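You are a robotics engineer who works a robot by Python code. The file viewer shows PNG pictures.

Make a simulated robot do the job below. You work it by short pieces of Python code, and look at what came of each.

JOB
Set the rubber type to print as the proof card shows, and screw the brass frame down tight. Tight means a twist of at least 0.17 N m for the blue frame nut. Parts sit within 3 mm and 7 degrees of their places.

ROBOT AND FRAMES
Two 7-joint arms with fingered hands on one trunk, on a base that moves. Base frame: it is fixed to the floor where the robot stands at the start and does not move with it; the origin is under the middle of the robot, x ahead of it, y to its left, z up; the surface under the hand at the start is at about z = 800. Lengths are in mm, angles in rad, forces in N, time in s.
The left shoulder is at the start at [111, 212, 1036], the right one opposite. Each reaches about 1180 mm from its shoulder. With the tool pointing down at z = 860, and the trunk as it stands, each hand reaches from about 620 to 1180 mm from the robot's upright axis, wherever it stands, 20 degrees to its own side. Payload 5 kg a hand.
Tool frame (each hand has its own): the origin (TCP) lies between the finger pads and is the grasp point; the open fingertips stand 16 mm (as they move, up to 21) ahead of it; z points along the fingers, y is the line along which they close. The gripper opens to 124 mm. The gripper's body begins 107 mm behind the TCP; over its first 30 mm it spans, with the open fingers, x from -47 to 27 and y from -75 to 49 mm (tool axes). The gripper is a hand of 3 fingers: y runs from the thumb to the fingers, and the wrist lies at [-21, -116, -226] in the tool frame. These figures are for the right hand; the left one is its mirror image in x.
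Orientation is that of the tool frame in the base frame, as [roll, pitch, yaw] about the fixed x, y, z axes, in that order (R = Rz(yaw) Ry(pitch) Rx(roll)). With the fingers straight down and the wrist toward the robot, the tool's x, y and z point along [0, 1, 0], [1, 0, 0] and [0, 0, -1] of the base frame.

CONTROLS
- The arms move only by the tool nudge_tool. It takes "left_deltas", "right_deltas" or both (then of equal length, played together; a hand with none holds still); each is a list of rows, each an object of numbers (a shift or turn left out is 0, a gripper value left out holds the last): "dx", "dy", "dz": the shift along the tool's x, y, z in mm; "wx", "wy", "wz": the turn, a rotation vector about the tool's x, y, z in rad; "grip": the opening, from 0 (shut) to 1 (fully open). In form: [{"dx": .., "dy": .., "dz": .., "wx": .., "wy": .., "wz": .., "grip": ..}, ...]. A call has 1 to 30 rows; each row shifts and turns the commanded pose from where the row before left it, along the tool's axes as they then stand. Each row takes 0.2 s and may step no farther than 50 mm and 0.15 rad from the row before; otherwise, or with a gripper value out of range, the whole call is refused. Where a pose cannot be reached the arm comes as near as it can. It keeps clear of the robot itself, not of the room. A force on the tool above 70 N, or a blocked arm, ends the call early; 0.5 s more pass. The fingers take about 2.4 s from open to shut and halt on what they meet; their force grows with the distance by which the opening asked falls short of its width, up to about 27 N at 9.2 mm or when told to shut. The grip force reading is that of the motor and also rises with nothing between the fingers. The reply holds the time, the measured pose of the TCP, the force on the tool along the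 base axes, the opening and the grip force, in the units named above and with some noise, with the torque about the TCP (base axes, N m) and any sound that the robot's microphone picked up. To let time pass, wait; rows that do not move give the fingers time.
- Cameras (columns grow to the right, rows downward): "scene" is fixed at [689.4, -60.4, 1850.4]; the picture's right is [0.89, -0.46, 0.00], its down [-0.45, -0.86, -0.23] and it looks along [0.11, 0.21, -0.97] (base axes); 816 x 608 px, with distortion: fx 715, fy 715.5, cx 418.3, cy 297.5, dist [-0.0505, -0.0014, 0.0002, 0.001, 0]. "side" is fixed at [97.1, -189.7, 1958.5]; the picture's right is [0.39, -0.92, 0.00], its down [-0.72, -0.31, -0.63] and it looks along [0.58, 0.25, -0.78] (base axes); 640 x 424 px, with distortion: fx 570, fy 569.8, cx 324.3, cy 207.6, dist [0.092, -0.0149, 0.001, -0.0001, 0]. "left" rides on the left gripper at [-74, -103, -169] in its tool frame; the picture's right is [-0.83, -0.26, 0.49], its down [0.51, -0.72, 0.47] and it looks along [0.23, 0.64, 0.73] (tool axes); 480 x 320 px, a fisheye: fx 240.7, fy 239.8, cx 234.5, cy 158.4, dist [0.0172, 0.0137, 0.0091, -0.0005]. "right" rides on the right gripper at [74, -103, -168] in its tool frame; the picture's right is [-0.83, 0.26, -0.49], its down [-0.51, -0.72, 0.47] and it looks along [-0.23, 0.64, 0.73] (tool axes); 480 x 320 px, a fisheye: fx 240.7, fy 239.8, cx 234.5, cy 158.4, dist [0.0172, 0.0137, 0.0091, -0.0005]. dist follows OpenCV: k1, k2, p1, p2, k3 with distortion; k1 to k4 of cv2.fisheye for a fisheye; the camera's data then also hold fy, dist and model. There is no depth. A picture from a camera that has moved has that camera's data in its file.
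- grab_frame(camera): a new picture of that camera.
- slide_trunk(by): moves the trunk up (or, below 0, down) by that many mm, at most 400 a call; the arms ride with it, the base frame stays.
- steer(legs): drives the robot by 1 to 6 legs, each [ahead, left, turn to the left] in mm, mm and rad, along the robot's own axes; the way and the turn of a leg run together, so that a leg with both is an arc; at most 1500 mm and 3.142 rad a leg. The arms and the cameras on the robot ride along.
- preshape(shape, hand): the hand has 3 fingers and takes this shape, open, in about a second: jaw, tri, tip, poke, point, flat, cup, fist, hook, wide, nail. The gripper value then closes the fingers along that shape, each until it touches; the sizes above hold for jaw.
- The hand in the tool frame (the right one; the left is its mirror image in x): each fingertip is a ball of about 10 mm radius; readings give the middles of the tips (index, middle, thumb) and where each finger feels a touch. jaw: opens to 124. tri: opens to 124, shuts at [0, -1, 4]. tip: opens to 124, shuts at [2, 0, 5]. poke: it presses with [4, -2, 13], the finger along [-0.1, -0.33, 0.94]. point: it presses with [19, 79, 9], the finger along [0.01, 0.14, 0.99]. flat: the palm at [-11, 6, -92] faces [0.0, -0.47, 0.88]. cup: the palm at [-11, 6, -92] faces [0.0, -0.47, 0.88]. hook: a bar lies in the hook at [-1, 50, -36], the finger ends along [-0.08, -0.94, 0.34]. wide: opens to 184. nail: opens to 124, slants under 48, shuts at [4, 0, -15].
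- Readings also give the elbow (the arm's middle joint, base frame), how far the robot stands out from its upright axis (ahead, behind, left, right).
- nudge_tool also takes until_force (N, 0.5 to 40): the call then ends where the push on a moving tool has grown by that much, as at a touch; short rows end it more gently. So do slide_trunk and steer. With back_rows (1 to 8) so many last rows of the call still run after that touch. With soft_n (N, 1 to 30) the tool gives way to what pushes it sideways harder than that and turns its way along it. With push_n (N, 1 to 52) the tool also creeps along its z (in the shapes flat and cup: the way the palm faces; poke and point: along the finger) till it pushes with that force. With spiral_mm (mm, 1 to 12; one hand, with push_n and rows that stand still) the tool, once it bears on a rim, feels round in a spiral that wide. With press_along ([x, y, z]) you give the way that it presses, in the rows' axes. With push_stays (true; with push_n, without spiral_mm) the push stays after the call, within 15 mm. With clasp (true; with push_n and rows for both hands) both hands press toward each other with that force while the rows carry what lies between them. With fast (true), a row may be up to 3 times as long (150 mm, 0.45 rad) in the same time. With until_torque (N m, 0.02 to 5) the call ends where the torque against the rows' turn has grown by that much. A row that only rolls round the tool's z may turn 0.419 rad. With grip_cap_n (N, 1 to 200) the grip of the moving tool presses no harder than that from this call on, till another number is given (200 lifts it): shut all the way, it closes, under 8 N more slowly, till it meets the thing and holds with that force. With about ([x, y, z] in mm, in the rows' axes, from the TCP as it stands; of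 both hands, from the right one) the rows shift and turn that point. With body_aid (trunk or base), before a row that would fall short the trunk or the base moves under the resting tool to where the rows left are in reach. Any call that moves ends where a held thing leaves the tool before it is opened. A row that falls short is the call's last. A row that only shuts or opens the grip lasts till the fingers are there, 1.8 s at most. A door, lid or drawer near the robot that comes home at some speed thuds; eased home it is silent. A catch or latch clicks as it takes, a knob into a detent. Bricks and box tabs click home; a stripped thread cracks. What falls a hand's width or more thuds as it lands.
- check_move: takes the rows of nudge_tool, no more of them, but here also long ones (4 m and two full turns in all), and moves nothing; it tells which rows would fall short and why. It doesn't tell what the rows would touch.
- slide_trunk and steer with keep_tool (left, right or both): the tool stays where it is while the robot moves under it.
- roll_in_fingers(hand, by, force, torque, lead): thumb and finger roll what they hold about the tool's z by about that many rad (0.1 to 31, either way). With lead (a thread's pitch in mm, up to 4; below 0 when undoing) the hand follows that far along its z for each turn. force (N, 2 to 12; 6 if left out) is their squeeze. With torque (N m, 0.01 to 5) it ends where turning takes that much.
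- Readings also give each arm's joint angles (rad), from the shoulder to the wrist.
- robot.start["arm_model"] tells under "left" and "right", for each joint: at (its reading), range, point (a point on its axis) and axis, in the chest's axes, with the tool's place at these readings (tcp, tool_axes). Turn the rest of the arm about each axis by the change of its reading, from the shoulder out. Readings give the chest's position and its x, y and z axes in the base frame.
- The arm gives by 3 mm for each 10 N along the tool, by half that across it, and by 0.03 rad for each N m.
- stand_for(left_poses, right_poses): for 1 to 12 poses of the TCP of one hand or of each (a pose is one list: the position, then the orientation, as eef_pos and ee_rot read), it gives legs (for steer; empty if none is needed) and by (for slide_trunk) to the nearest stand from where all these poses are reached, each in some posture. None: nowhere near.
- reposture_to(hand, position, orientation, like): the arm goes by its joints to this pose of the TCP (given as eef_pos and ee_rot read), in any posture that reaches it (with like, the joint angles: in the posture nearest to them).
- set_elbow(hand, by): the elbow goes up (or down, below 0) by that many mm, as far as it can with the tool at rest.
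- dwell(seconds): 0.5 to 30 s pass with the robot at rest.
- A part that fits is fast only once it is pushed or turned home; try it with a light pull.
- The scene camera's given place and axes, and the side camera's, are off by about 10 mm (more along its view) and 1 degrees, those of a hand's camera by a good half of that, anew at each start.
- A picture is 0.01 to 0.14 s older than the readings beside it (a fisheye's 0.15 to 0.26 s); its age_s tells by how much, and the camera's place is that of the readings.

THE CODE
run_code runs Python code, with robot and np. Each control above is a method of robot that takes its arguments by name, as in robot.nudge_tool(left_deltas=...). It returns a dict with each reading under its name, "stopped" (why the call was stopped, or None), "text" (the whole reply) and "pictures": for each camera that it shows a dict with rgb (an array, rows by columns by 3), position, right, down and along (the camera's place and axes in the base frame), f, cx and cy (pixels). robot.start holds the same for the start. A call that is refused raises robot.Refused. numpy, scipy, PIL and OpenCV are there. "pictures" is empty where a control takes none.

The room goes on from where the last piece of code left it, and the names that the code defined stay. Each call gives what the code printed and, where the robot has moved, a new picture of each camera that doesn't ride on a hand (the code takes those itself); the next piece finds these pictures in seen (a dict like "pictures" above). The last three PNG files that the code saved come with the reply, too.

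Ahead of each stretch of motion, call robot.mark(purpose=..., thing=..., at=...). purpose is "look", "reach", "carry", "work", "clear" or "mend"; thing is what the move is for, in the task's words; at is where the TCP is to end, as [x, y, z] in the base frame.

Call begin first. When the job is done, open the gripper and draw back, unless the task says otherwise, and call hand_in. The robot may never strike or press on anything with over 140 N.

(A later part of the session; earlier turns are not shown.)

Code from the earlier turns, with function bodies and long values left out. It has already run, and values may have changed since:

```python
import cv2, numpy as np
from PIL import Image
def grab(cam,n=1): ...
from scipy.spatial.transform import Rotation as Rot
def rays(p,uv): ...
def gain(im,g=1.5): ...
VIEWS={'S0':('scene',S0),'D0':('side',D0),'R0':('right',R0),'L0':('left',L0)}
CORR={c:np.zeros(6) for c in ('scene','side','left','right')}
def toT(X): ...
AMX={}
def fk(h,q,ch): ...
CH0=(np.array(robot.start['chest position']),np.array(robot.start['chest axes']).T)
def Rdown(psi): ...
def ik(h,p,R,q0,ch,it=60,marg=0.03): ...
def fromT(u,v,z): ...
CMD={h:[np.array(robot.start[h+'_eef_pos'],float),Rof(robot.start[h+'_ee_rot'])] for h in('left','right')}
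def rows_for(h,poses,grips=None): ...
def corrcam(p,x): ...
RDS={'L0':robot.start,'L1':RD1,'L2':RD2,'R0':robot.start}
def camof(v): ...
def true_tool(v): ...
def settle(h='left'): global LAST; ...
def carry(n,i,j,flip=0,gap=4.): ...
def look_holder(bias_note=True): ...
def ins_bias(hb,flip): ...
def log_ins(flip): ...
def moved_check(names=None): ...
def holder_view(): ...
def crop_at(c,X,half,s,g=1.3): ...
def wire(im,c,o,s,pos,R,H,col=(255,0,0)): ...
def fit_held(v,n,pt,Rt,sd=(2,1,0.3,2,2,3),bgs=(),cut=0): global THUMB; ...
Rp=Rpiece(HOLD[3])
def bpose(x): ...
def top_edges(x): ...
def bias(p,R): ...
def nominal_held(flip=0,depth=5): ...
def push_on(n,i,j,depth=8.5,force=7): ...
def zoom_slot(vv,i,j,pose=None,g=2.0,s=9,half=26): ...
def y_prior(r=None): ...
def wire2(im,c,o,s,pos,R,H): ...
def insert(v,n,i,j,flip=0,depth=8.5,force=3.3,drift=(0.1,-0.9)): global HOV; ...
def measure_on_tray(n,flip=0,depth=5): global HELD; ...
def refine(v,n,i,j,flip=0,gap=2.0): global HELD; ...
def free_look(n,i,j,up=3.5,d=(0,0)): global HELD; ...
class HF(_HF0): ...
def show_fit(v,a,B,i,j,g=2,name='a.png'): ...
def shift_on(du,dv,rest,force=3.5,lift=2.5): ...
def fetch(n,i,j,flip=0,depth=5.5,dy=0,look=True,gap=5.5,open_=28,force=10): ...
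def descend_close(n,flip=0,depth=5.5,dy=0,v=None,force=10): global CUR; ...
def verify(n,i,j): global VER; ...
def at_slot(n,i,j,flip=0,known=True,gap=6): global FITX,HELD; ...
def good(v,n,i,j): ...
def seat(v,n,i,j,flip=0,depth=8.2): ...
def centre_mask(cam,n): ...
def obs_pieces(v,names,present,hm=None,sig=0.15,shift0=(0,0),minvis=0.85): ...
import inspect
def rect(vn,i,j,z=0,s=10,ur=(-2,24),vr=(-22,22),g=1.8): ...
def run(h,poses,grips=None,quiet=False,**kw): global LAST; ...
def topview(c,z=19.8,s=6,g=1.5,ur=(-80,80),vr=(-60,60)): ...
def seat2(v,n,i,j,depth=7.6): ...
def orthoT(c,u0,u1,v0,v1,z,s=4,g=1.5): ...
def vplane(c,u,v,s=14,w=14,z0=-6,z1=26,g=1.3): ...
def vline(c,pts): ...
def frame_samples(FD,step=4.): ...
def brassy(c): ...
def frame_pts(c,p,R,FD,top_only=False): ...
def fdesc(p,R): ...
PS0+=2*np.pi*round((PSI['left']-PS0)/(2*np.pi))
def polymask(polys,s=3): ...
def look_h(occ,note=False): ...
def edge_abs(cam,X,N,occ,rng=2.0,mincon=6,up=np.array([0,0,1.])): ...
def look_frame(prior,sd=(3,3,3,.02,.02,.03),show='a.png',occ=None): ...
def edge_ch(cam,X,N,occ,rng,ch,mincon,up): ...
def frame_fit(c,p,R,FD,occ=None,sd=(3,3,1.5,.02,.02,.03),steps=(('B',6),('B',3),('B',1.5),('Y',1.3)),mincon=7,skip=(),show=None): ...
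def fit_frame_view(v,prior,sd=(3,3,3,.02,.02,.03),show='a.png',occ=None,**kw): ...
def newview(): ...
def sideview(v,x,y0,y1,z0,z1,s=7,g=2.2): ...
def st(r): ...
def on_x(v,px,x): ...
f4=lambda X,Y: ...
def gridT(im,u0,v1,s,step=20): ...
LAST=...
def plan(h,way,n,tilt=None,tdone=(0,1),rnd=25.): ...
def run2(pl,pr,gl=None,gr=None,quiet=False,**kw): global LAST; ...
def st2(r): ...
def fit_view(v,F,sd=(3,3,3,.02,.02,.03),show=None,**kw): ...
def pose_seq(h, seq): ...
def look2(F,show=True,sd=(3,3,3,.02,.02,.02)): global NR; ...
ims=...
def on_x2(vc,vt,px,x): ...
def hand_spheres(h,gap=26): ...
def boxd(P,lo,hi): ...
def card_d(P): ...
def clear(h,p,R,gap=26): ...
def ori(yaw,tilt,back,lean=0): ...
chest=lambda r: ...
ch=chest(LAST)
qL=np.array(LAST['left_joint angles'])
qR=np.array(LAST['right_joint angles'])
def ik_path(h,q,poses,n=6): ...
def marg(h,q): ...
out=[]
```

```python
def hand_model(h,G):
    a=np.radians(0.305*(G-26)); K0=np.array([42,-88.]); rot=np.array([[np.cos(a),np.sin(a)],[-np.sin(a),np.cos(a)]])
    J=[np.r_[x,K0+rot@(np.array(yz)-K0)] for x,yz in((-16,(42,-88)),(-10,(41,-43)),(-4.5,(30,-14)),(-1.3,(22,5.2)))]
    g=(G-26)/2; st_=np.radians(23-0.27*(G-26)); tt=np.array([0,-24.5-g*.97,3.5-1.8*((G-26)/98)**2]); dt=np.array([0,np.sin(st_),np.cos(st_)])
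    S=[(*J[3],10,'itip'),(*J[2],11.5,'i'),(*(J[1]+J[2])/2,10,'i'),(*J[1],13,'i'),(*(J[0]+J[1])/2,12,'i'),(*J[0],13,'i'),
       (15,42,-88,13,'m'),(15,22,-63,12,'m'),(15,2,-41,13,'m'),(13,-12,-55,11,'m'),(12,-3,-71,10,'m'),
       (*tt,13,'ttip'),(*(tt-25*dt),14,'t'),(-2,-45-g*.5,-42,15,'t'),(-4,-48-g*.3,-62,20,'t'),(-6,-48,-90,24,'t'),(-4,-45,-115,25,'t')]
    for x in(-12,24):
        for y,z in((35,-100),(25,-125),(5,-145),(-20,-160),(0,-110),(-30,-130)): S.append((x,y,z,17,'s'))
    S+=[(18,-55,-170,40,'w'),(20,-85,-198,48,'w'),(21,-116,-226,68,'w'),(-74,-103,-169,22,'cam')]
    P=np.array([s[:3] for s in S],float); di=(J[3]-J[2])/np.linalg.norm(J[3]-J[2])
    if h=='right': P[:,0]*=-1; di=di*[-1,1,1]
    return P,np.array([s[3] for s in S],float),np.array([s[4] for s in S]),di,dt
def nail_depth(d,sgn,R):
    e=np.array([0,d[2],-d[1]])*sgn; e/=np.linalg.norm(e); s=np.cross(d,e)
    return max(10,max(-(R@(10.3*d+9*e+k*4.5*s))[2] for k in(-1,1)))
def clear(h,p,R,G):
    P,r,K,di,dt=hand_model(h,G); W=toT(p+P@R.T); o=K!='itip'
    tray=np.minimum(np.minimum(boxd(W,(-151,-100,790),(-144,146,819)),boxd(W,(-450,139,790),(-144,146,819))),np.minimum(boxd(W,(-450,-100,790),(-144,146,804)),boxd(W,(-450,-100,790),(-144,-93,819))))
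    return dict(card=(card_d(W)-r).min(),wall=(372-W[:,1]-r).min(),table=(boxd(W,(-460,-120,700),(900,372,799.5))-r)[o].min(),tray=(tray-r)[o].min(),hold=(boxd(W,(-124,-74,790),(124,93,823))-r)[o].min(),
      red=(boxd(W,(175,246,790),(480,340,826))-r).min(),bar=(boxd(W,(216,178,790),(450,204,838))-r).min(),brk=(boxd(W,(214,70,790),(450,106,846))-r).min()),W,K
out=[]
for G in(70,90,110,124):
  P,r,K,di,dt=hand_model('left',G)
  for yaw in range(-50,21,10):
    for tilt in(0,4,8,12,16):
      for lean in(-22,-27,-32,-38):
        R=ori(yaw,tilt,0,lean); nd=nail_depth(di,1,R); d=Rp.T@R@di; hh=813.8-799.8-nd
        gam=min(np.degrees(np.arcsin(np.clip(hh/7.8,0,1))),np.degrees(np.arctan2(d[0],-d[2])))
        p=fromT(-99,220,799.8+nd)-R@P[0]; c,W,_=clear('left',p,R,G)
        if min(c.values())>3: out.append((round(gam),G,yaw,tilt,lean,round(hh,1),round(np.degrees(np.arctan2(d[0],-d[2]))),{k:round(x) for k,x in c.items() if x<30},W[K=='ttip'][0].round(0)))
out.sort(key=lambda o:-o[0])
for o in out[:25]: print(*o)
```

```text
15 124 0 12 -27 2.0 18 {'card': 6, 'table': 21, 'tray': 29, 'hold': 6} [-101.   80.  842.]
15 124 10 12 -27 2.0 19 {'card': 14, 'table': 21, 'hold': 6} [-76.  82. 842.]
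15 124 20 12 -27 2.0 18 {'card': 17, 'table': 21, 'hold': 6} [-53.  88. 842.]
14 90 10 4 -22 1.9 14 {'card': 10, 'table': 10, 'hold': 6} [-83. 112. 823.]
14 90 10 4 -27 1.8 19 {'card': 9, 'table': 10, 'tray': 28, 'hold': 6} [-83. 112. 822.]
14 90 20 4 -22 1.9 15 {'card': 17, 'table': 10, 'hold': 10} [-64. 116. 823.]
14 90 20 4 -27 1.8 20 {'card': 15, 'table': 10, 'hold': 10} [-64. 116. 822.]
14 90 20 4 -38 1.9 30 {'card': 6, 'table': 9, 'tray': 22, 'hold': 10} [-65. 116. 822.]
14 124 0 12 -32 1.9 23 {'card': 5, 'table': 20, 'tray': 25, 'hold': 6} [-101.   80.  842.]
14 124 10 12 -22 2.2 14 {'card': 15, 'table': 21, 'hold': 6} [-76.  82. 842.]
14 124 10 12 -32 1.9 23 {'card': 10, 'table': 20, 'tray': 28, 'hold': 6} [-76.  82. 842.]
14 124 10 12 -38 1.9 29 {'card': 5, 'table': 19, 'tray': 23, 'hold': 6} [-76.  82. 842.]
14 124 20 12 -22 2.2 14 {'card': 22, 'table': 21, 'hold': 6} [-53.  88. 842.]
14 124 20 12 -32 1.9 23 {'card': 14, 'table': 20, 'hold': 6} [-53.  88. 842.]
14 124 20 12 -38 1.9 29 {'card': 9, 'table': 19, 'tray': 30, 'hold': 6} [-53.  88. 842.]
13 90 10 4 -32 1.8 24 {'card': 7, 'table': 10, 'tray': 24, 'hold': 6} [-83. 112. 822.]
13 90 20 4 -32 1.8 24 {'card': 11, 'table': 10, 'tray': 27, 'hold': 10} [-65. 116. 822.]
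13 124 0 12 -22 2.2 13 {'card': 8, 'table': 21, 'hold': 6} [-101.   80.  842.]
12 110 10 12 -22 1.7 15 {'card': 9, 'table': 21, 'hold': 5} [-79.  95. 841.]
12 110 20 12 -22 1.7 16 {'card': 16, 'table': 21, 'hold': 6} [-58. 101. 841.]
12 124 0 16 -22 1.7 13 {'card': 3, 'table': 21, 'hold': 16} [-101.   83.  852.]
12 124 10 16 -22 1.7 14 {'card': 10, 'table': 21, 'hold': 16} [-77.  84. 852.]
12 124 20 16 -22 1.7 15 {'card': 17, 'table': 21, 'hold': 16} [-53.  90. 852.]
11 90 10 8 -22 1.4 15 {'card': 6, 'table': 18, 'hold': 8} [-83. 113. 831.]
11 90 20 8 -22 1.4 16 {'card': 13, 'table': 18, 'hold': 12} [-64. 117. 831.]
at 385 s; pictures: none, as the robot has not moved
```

```python
Fnow=(fromT(26,222.2,817.8),Rp@Rot.from_rotvec([0,0,np.radians(-2)]).as_matrix())
GL=100
def interp_poses(keys,n,ease=True):
    # keys: list of (t,p,R); smooth-ish piecewise interpolation
    from scipy.interpolate import PchipInterpolator
    ts=np.array([k[0] for k in keys]); R0=keys[0][2]
    X=np.array([np.r_[k[1],Rot.from_matrix(k[2]@R0.T).as_rotvec()] for k in keys]); f=PchipInterpolator(ts,X)
    w=np.array([min(1,(0.45,0.8,1)[min(k,2)],(0.35,0.7,1)[min(n-1-k,2)]) if ease else 1 for k in range(n)]); s=np.cumsum(w)/w.sum()
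    return [(x[:3],Rot.from_rotvec(x[3:]).as_matrix()@R0) for x in f(s)]
def steps(h,ps):
    rw=rows_for(h,ps); return max(np.linalg.norm([r['dx'],r['dy'],r['dz']]) for r in rw).round(1),max(np.linalg.norm([r['wx'],r['wy'],r['wz']]) for r in rw).round(3)
P,r,K,di,dt=hand_model('left',GL)
for yaw,tilt,lean in((18,1,-27),(22,1,-27),(22,1,-30),(25,1,-30),(25,0,-30)):
    R=ori(yaw,tilt,0,lean); nd=nail_depth(di,1,R); d=Rp.T@R@di
    p=Fnow[0]+Fnow[1]@[-118-13,0,0]-R@P[0]; p[2]=799.8+nd-(R@P[0])[2]; c,W,_=clear('left',p,R,GL)
    print(yaw,tilt,lean,'h',round(14-nd,1),'lean_eff',round(np.degrees(np.arctan2(d[0],-d[2]))),{k:round(x) for k,x in c.items() if x<30},W[K=='ttip'][0].round(0),toT(p).round(0))
RL=ori(22,1,0,-28); RR=ori(-3,-2,0,30)
pL=Fnow[0]+Fnow[1]@[-118-14,0,0]-RL@P[0]; pL[2]=811.8-(RL@P[0])[2]
pR=Fnow[0]+Fnow[1]@[118+14,0,0]-RR@[0.7,-0.5,4.2]; pR[2]=810.5-(RR@[0.7,-0.5,4.2])[2]
cL,QL=CMD['left']; cR,QR=CMD['right']; n=15
pl=interp_poses([(0,cL+Rp@[-2.5,0,8],QL),(0.2,cL+Rp@[4,-22,18],ori(6,-1,0,0)),(0.5,np.r_[pL[:2],838]+Rp@[3,-4,0],ori(17,0,0,-10)),(0.85,pL+[0,0,22],RL),(1,pL+[0,0,17],RL)],n)
pr=interp_poses([(0,cR+Rp@[11,0,3],QR),(0.5,pR+[0,0,19],ori(-3,-2,0,22)),(0.85,pR+[0,0,19],RR),(1,pR+[0,0,17],RR)],n)
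for k,((a,A),(b_,B)) in enumerate(zip(pl,pr)):
    cs=[clear('left',a,A,G)[0] for G in(26,min(GL,26+10.3*(k+1)))]; c2=clear('right',b_,B,26)[0]
    print(k,{q:round(min(c[q] for c in cs)) for q in('card','tray','hold')},{q:round(c2[q]) for q in('red','bar')})
print(steps('left',pl),steps('right',pr),{k:round(x) for k,x in clear('right',pR,RR,26)[0].items()})
D=fromT(0,0,846)-Fnow[0]
print(robot.check_move(left_deltas=rows_for('left',pl+[(pL,RL),(pL+[0,0,50],RL),(pL+D+[0,0,20],RL),(pL+D-[0,0,15],RL)]),right_deltas=rows_for('right',pr+[(pR,RR),(pR+[0,0,50],RR),(pR+D+[0,0,20],RR),(pR+D-[0,0,15],RR)]))['text'])
```

```text
18 1 -27 h 2.6 lean_eff 18 {'card': 11, 'table': 3, 'tray': 26, 'hold': 6} [-70. 112. 816.] [[-90. 169. 817.]]
22 1 -27 h 2.6 lean_eff 17 {'card': 13, 'table': 3, 'tray': 28, 'hold': 8} [-63. 115. 816.] [[-86. 170. 817.]]
22 1 -30 h 2.6 lean_eff 20 {'card': 10, 'table': 3, 'tray': 26, 'hold': 8} [-63. 115. 815.] [[-86. 170. 817.]]
25 1 -30 h 2.6 lean_eff 20 {'card': 11, 'table': 3, 'tray': 28, 'hold': 9} [-57. 117. 815.] [[-84. 171. 817.]]
25 0 -30 h 2.8 lean_eff 19 {'card': 11, 'table': 1, 'tray': 27, 'hold': 7} [-57. 117. 813.] [[-83. 171. 815.]]
0 {'card': 10, 'tray': 56, 'hold': 79} {'red': 9, 'bar': 36}
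1 {'card': 15, 'tray': 53, 'hold': 72} {'red': 9, 'bar': 35}
2 {'card': 20, 'tray': 52, 'hold': 61} {'red': 8, 'bar': 33}
3 {'card': 26, 'tray': 53, 'hold': 48} {'red': 8, 'bar': 32}
4 {'card': 30, 'tray': 54, 'hold': 32} {'red': 8, 'bar': 30}
5 {'card': 33, 'tray': 55, 'hold': 18} {'red': 8, 'bar': 29}
6 {'card': 34, 'tray': 56, 'hold': 8} {'red': 8, 'bar': 27}
7 {'card': 30, 'tray': 56, 'hold': 8} {'red': 8, 'bar': 26}
8 {'card': 24, 'tray': 52, 'hold': 9} {'red': 8, 'bar': 25}
9 {'card': 18, 'tray': 49, 'hold': 11} {'red': 8, 'bar': 23}
10 {'card': 13, 'tray': 46, 'hold': 13} {'red': 8, 'bar': 22}
11 {'card': 11, 'tray': 45, 'hold': 14} {'red': 8, 'bar': 21}
12 {'card': 11, 'tray': 43, 'hold': 13} {'red': 8, 'bar': 21}
13 {'card': 11, 'tray': 41, 'hold': 12} {'red': 8, 'bar': 20}
14 {'card': 11, 'tray': 40, 'hold': 11} {'red': 8, 'bar': 20}
(np.float64(11.4), np.float64(0.092)) (np.float64(11.8), np.float64(0.039)) {'card': 290, 'wall': 102, 'table': -3, 'tray': 292, 'hold': 83, 'red': -1, 'bar': 13, 'brk': 50}
every row is in reach
left fingertips at the last pose, as now bent (base frame): [[791.0, 69.0, 827.0], [770.0, 116.0, 881.0], [748.0, 79.0, 827.0]]
right fingertips at the last pose, as now bent (base frame): [[717.0, -173.0, 824.0], [671.0, -197.0, 869.0], [676.0, -151.0, 823.0]]
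at 385 s; pictures: scene, side
```

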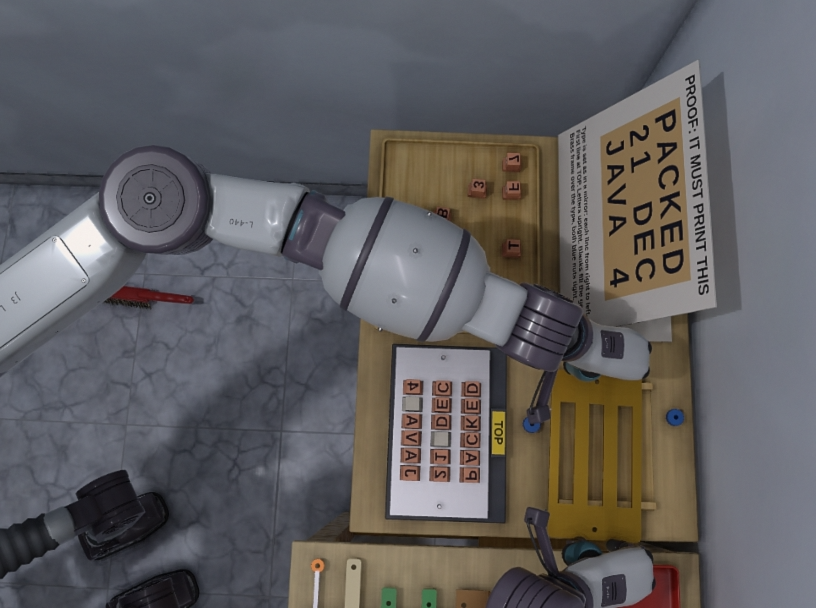

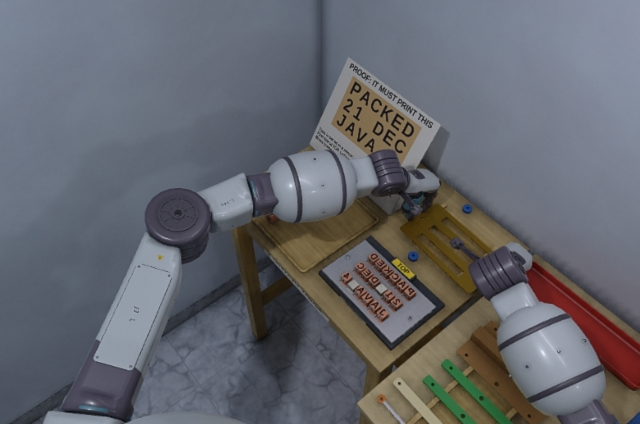

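```python
pR=Fnow[0]+Fnow[1]@[118+13,-4.5,0]-RR@[0.7,-0.5,4.2]; pR[2]=810.5-(RR@[0.7,-0.5,4.2])[2]
pL=pL-[0,0,0]+Rp@[-1.5,-2,0]
pl=interp_poses([(0,cL+Rp@[-2.5,0,8],QL),(0.2,cL+Rp@[4,-22,18],ori(6,-1,0,0)),(0.5,np.r_[pL[:2],840]+Rp@[3,-3,0],ori(17,0,0,-10)),(0.85,pL+[0,0,22],RL),(1,pL+[0,0,17],RL)],n)
pr=interp_poses([(0,cR+Rp@[11,0,3],QR),(0.5,pR+[0,0,20],ori(-3,-2,0,22)),(0.85,pR+[0,0,20],RR),(1,pR+[0,0,17],RR)],n)
robot.mark(purpose='mend',thing='brass frame',at=[float(x) for x in pL])
r=run2(pl,pr,[None]+[GL/124]*(n-1),None,quiet=True); settle(); st2(LAST)
HML=polymask([[(0,330),(40,180),(200,225),(340,180),(400,190),(500,260),(545,370),(490,400),(530,520),(600,620),(600,704),(440,704),(400,600),(290,480),(110,660),(60,704),(0,704)]],2.2)
vL,vR,FL,FR=look2(Fnow,sd=(4,4,4,.01,.01,.03))
```

```text
t 389.6 stop None 
  left [-87.7 168.  833. ] err [ 1.1 -0.4 -1.3] F [0.2 0.1 0.1] T [0.01 0.   0.01] gap 100.8 [[-0.2, 59.1, 4.9], [0.2, -61.0, 3.9]] None
  right [159.1 211.8 833.8] err [-0.4 -1.5  3. ] F [ 0.3 -0.3  0. ] T [ 0.02 -0.02 -0.01] gap 26.3 [[1.6, 21.3, 5.9], [-0.8, -24.3, 4.0]] None
L122 frame [ 26.09 222.16 818.14] rot [-0.01 -0.08 -2.06] 0.31 {'far': (55, -0.0), 'left': (12, -0.07), 'near': (47, -0.02), 'right': (29, -0.02), 'wfar': (77, -0.43), 'wleft': (3, -0.35), 'wnear': (84, -0.06), 'wright': (6, -0.34)} | tips rel. frame [array([-133.3,   -3.2,    9.9]), array([ -85.5, -113.4,   12.4])]
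R5 frame [ 26.46 220.97 818.84] rot [ 0.02 -0.05 -1.96] 0.32 {'far': (51, 0.07), 'left': (29, 0.0), 'near': (53, -0.13), 'right': (6, -0.62), 'wfar': (73, -0.01), 'wleft': (6, -0.37), 'wnear': (81, -0.08), 'wright': (6, -0.17)} | tips rel. frame [array([128.9,  16.9,  11.3]), array([131.2, -28.7,  10.1])]
at 390 s; pictures: scene, side, a.png, b.png
```

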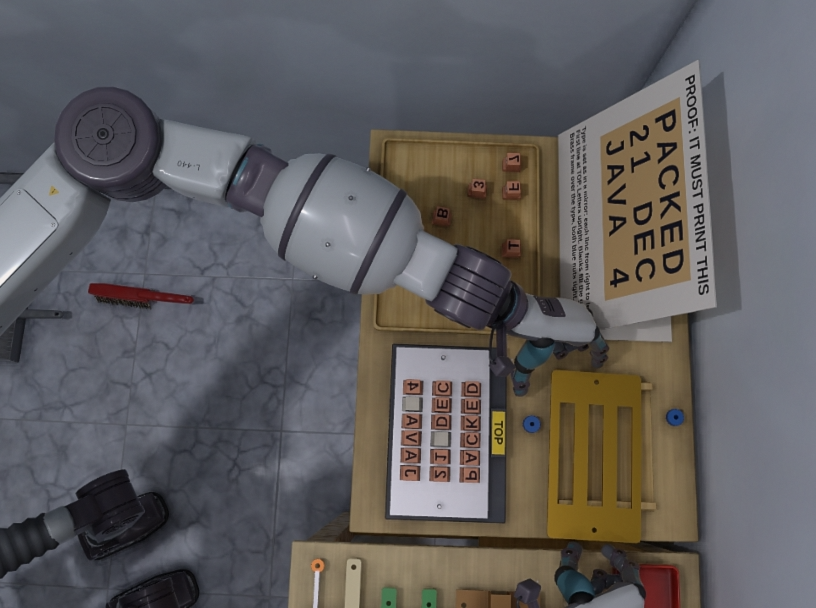

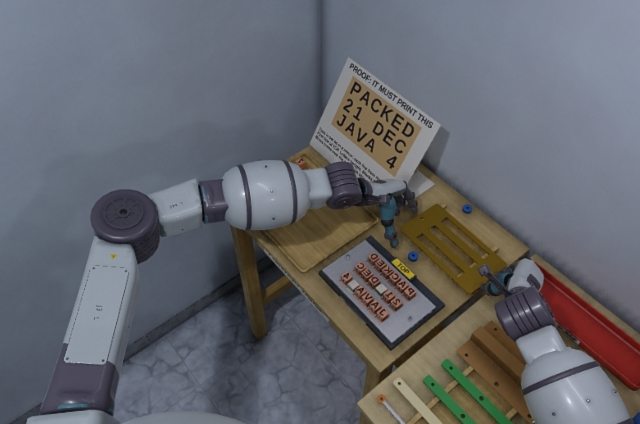

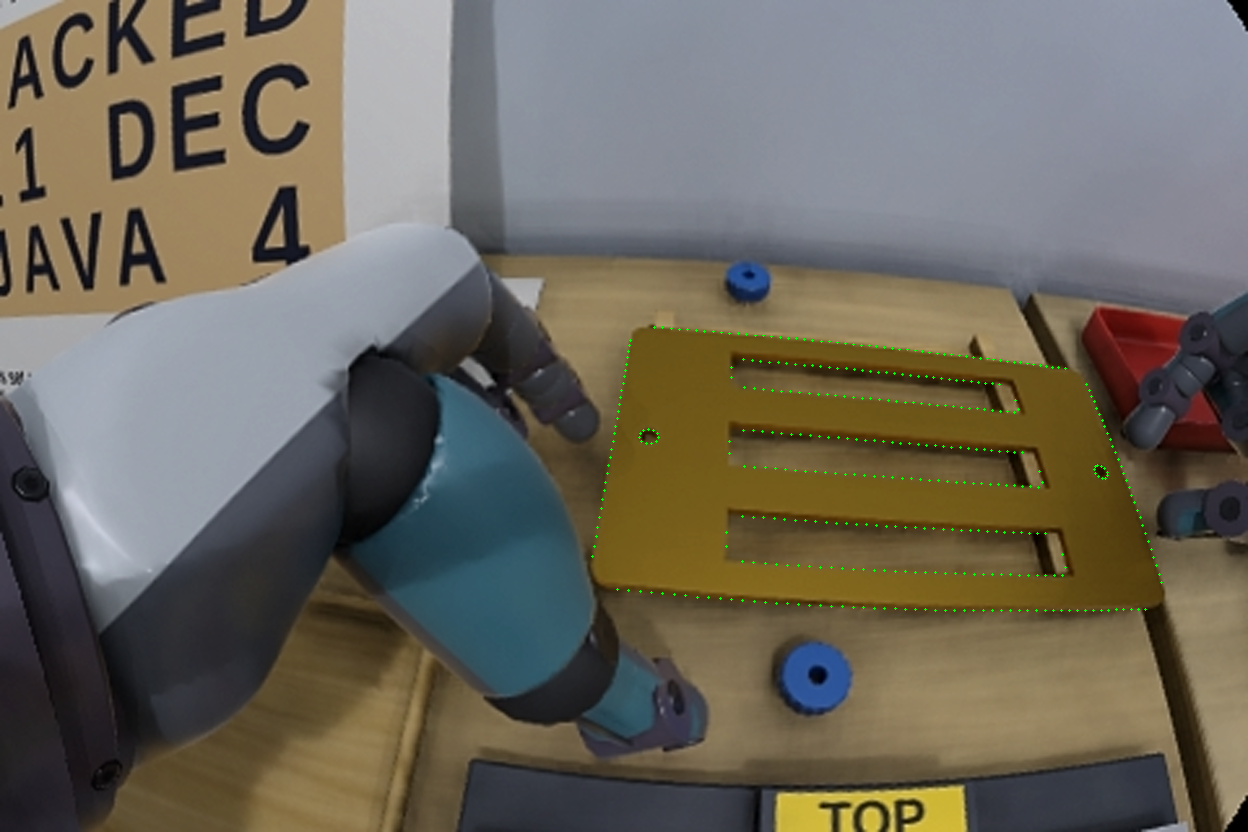

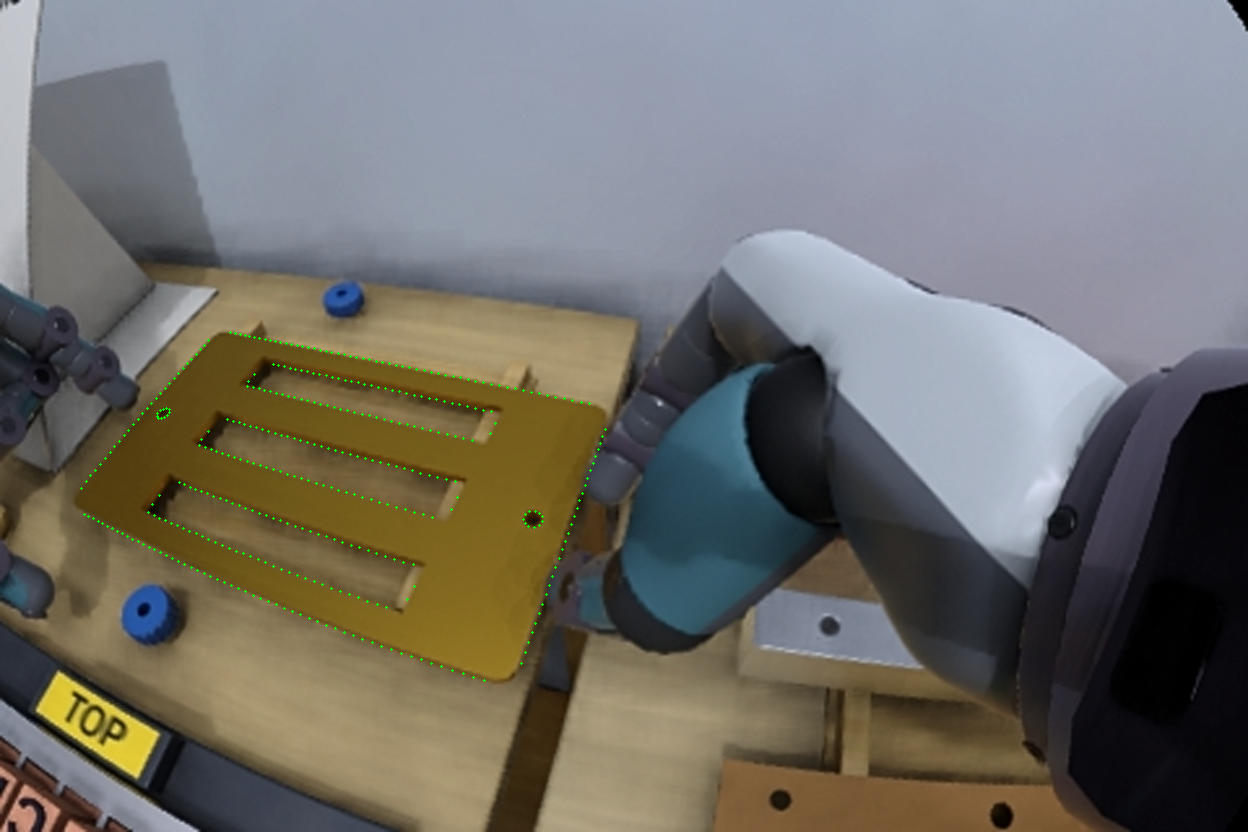

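```python
def shift_seq(h,seq):
    p,Q=CMD[h]; return [(p+Rp@np.array(s,float),Q) for s in seq]
pl=shift_seq('left',[(0.8,1,-2.5),(2,2.4,-7),(2.8,3,-11),(3,3,-13.5),(3,3,-15),(3,3,-16.2),(3,3,-17.2),(3,3,-18.2)])
pr=shift_seq('right',[(0.4,0,-3),(0.6,0,-8),(0.6,0,-12.5),(0.3,0,-15.8),(-0.3,0,-17.6)]+[(-0.5,0,-17.8)]*3)
r=run2(pl,pr,until_force=2.5,quiet=True); settle(); st2(LAST)
vL,vR,FL,FR=look2(Fnow,sd=(4,4,4,.01,.01,.03))
```

```text
t 392.8 stop None 
  left [-85.1 170.9 814.5] err [ 0.7 -0.5 -1.6] F [0.  0.3 0.8] T [ 0.04  0.01 -0.04] gap 99.2 [[1.1, 59.9, 4.4], [0.2, -61.0, 3.9]] [[7.0, 66.1, 13.3], None, None]
  right [156.  210.2 821.4] err [-3.  -3.2  8.4] F [ 0.7  0.5 -0.1] T [ 0.    0.   -0.01] gap 27.3 [[2.1, 23.5, 4.8], [-0.8, -24.3, 4.0]] [[9.5, 22.1, 9.7], None, [9.4, -24.9, 9.0]]
L123 frame [ 25.13 222.6  816.3 ] rot [ 0.07 -0.25 -2.07] 0.33 {'far': (54, 0.05), 'left': (7, -0.02), 'near': (48, -0.08), 'right': (29, -0.02), 'wfar': (89, -0.41), 'wleft': (3, -0.19), 'wnear': (87, -0.1), 'wright': (6, -0.54)} | tips rel. frame [array([-131.6,   -0.4,   -6.3]), array([ -82.1, -110.7,   -4.1])]
R6 frame [ 26.21 221.4  818.6 ] rot [-0.05 -0.04 -1.89] 0.37 {'far': (52, 0.04), 'left': (26, 0.0), 'near': (49, -0.07), 'right': (4, -0.49), 'wfar': (70, -0.17), 'wleft': (6, -0.33), 'wnear': (84, -0.04), 'wright': (6, -0.04)} | tips rel. frame [array([126.3,  16.8,   0.6]), array([128.4, -31. ,  -2.2])]
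at 393 s; hardest press of base, trunk or arm so far: 40 N; pictures: scene, side, a.png, b.png
```

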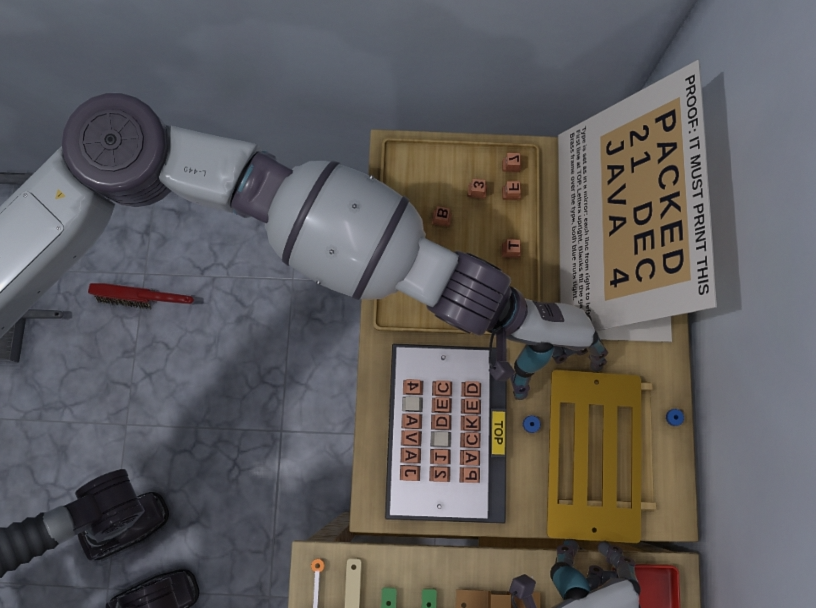

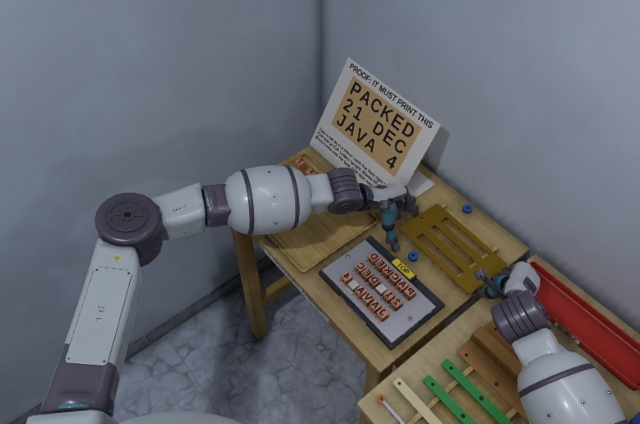

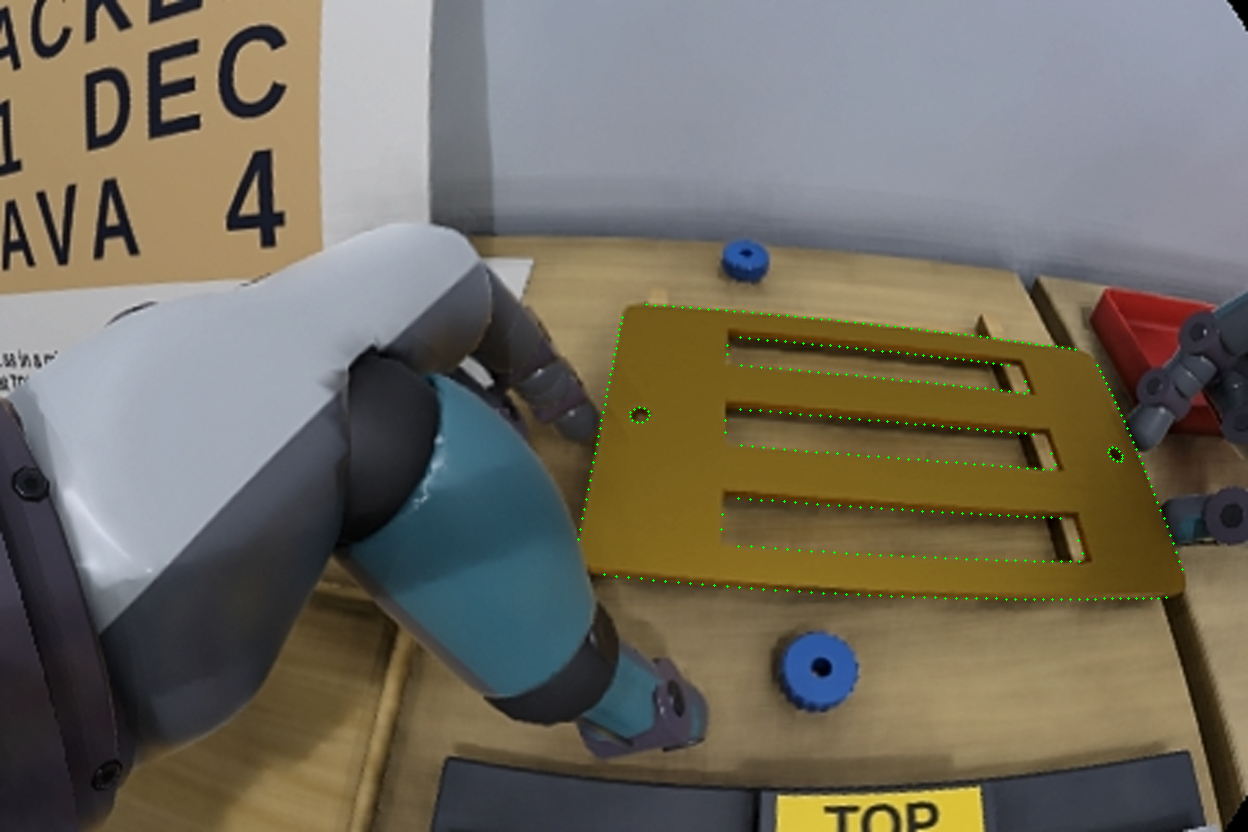

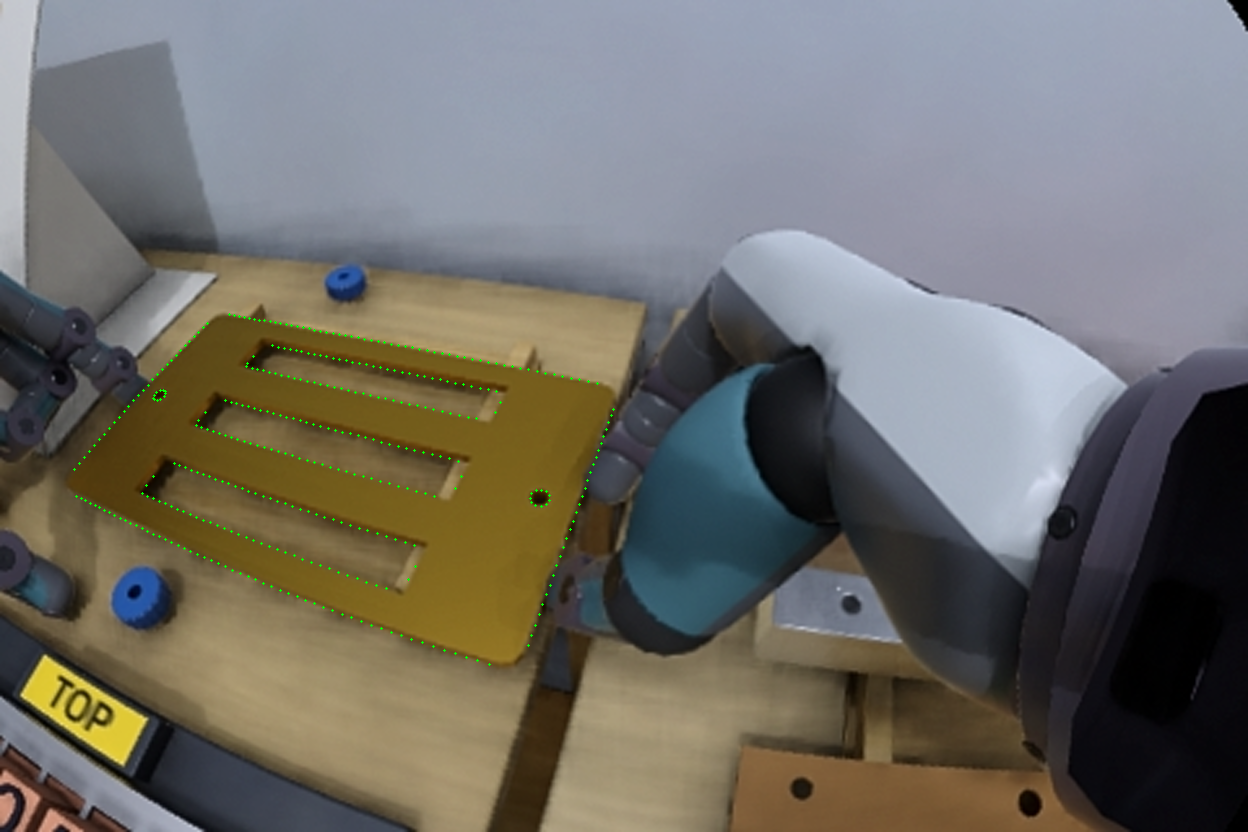

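```python
print(LAST['text'][-1500:]); ch=chest(LAST)
qR=np.array(LAST['right_joint angles']); t,R_,P_,A_=fk('right',qR,ch); print(toT(P_).round(0),toT(np.array(LAST['right_elbow'])).round(0))
d_=corrcam(grab('side',4),CORR['side'])
im=cv2.resize(gain(d_['rgb'][200:424,340:640],1.4),None,fx=4,fy=4,interpolation=cv2.INTER_CUBIC); Image.fromarray(im).save('a.png')
im=cv2.resize(gain(VIEWS['D0'][1]['rgb'][200:424,340:640],1.4),None,fx=4,fy=4,interpolation=cv2.INTER_CUBIC); Image.fromarray(im).save('b.png')
Image.fromarray(cv2.resize(gain(VIEWS['R0'][1]['rgb'],1.4),None,fx=3,fy=3,interpolation=cv2.INTER_CUBIC)).save('c.png')
```

```text
t: 392.8
left_eef_pos: [953.2, -51.5, 814.5]
left_ee_rot: [-3.128, 0.49, 1.475]
left_contact_force: [0.7, -0.9, 0.8]
left_mean force: [0.25, -0.16, 0.75]
left_torque: [-0.01, -0.04, -0.04]
left_finger_gap: 99.2
left_finger_force: 0.1
left_shape: tip
left_fingertips: [[1.1, 59.9, 4.4], [12.5, -3.2, -56.1], [0.2, -61.0, 3.9]]
left_touch: [[7.0, 66.1, 13.3], -, -]
left_joint angles: [2.342, 0.464, -1.799, 1.374, 1.44, -0.663, 1.093]
left_elbow: [550.0, 395.6, 1071.0]
right_eef_pos: [876.0, -283.3, 821.4]
right_ee_rot: [3.094, -0.523, 1.063]
right_contact_force: [-0.4, -0.8, 0.1]
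right_mean force: [0.16, -0.85, -0.12]
right_torque: [0.0, 0.0, -0.01]
right_finger_gap: 27.3
right_finger_force: 0.1
right_shape: tip
right_fingertips: [[2.1, 23.5, 4.8], [-13.1, -4.2, -56.4], [-0.8, -24.3, 4.0]]
right_touch: [[9.5, 22.1, 9.7], -, [9.4, -24.9, 9.0]]
right_joint angles: [1.803, 1.044, -1.086, 1.859, -2.332, 1.096, -1.592]
right_elbow: [359.4, -609.5, 938.2]
the right forearm leant on something, up to 40 N
trunk travel left (down, up): [-226.0, 337.0]
robot x, y, heading: [-0.4, 0.5, 0.002]
stands out: [1026.0, 304.0, 490.0, 696.0]
chest position: [91.8, 4.5, 1049.9]
chest axes: [[0.7827, -0.0029, -0.6224], [-0.0001, 1.0, -0.0049], [0.6224, 0.0039, 0.7827]]
hardest press of base, trunk or arm so far: 40 N
[[ 371. -545. 1038.]
 [ 446. -506. 1038.]
 [ 525. -390. 1008.]
 [ 682. -100.  942.]
 [ 561.  -20.  956.]
 [ 281.   79. 1001.]
 [ 261.  115.  965.]] [[685. -96. 938.]]
at 393 s; hardest press of base, trunk or arm so far: 40 N; pictures: a.png, b.png, c.png
```

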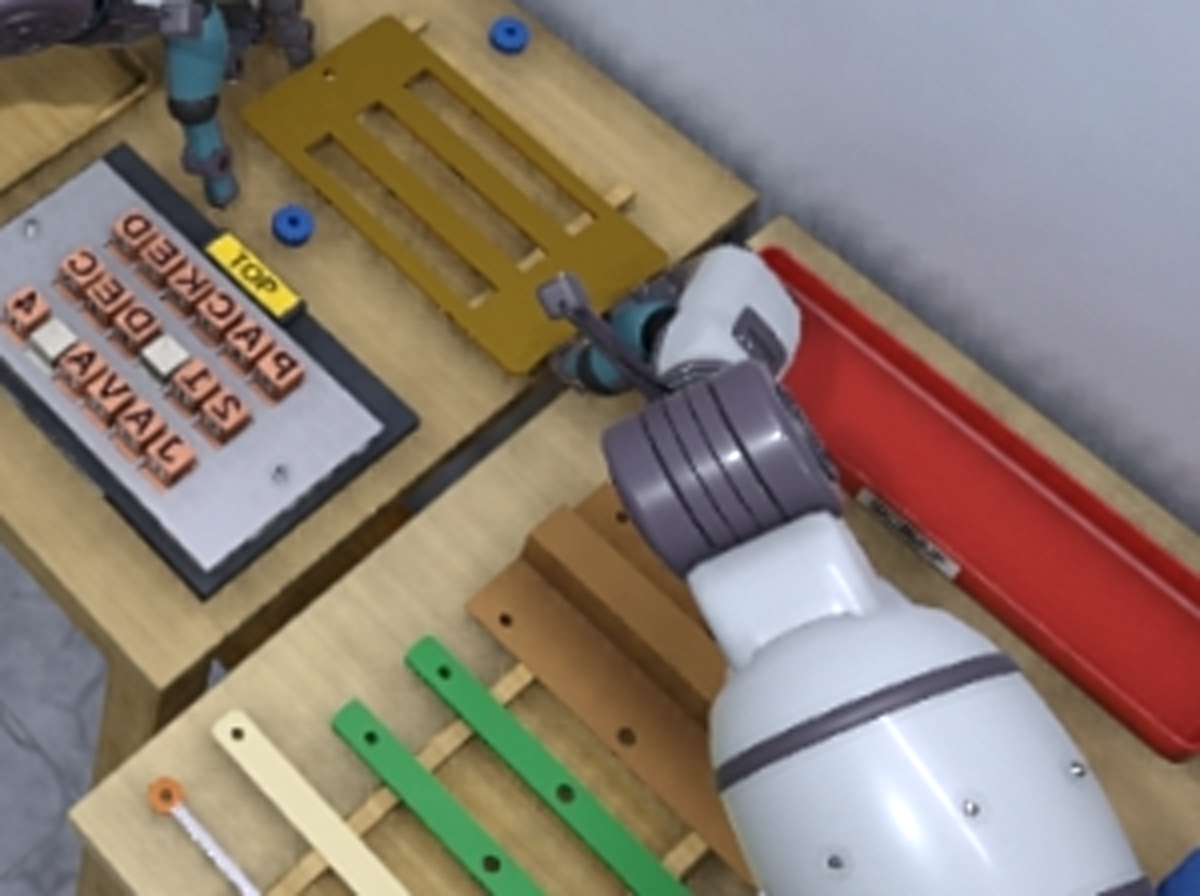

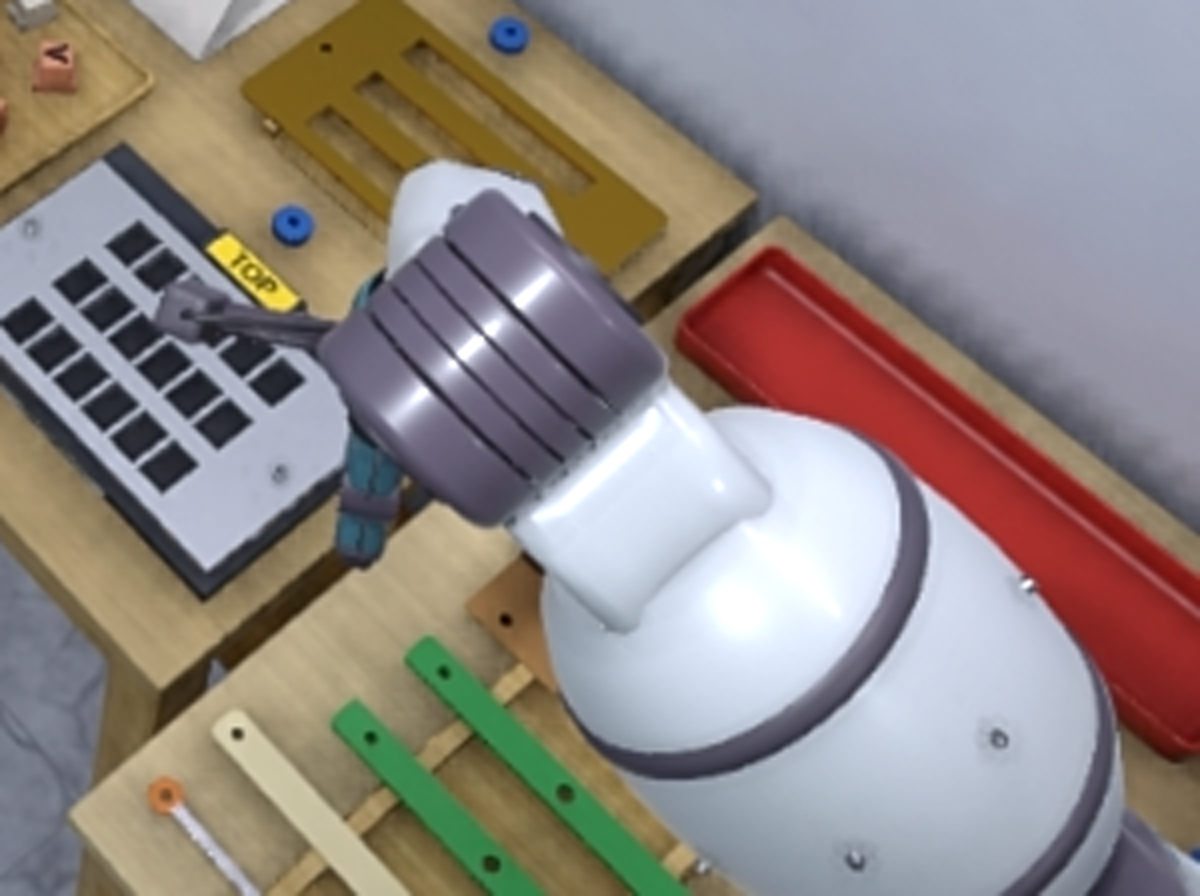

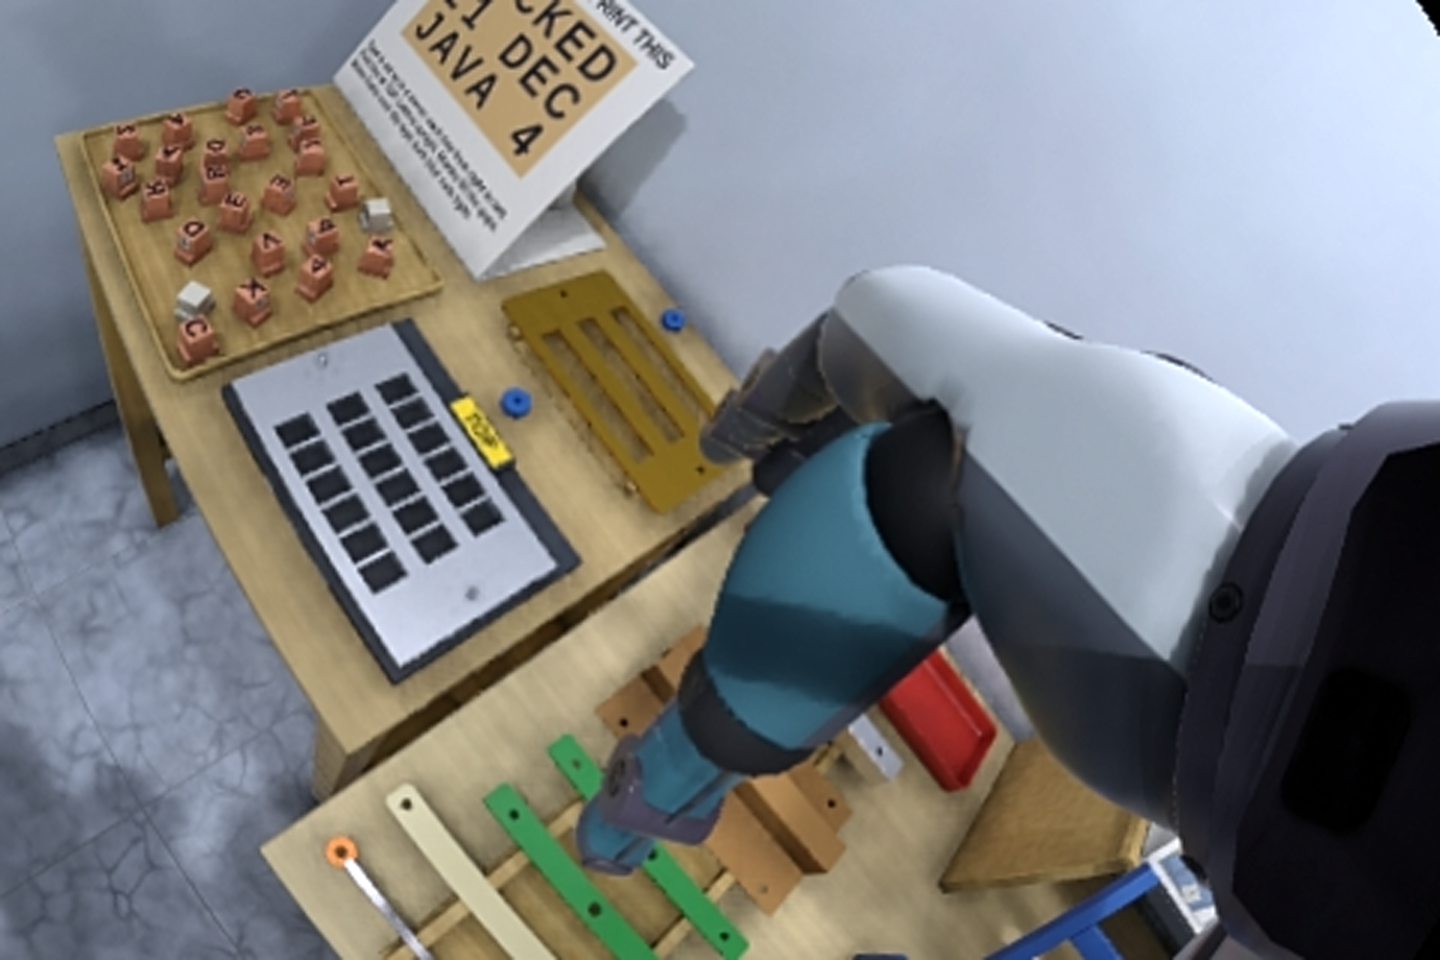

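```python
robot.mark(purpose='mend',thing='right forearm off the neighbouring rack',at=[float(x) for x in CMD['right'][0]+[0,0,30]])
pl=shift_seq('left',[(-0.5,0,2),(-1,0,3.5),(-1,0,4)]); pr=shift_seq('right',[(1.5,0,12),(2,0,24),(2,0,30)])
r=run2(pl,pr); print(toT(np.array(r['right_elbow'])),[l for l in r['text'].split('\n') if 'lean' in l])
r=robot.set_elbow(hand='right',by=200); LAST=r; st2(r); print(r['text'][:300]); print(toT(np.array(r['right_elbow'])),r['right_joint angles'],[l for l in r['text'].split('\n') if 'lean' in l],r['chest position'])
d_=corrcam(grab('side',4),CORR['side'])
Image.fromarray(cv2.resize(gain(d_['rgb'][200:424,340:640],1.4),None,fx=4,fy=4,interpolation=cv2.INTER_CUBIC)).save('a.png')
```

```text
t 394.7 stop None 
  left [-86.4 169.9 819.3] err [ 0.4 -1.5 -0.8] F [-0.4  0.3  0.6] T [-0.    0.02  0.03] gap 100.7 [[-0.6, 58.9, 4.6], [0.2, -61.0, 3.9]] None
  right [161.9 212.8 843.1] err [ 0.9 -0.6  0.1] F [-0.5  0.6 -0.3] T [-0.01  0.    0.01] gap 27.0 [[2.1, 23.5, 4.8], [0.3, -22.5, 3.6]] None
[[683.51  -93.832 947.6  ]] ['the right forearm leant on something, up to 50 N']
t 397.6 stop None 
  left [-86.1 170.3 819.3] err [ 0.7 -1.2 -0.8] F [ 0.3 -0.2  0.2] T [-0.01 -0.   -0.01] gap 100.8 [[-0.6, 58.9, 4.6], [0.2, -61.0, 3.9]] None
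  right [161.9 213.2 842.9] err [ 0.9 -0.2 -0.1] F [-0.3  0.3 -0.6] T [ 0.01  0.   -0.01] gap 27.0 [[2.1, 23.5, 4.8], [0.3, -22.5, 3.6]] None
t: 397.6
left_eef_pos: [953.1, -50.3, 819.3]
left_ee_rot: [-3.124, 0.485, 1.477]
left_contact_force: [-0.3, -0.2, 0.2]
left_torque: [0.0, 0.01, -0.01]
left_finger_gap: 100.8
left_finger_force: 0.1
left_shape: tip
left_fingertips: [[-0.6, 58.9, 4.6], [12.5, -3.2, -56.1], [0.2, -61.0, 3.9]]
left_joint
[[ 677.023  -93.734 1140.4  ]] [2.712, 1.018, -2.201, 1.864, -2.182, 0.761, -1.255] [] [94.8, 0.0, 1046.0]
at 398 s; hardest press of base, trunk or arm so far: 46 N; pictures: scene, side, a.png
```

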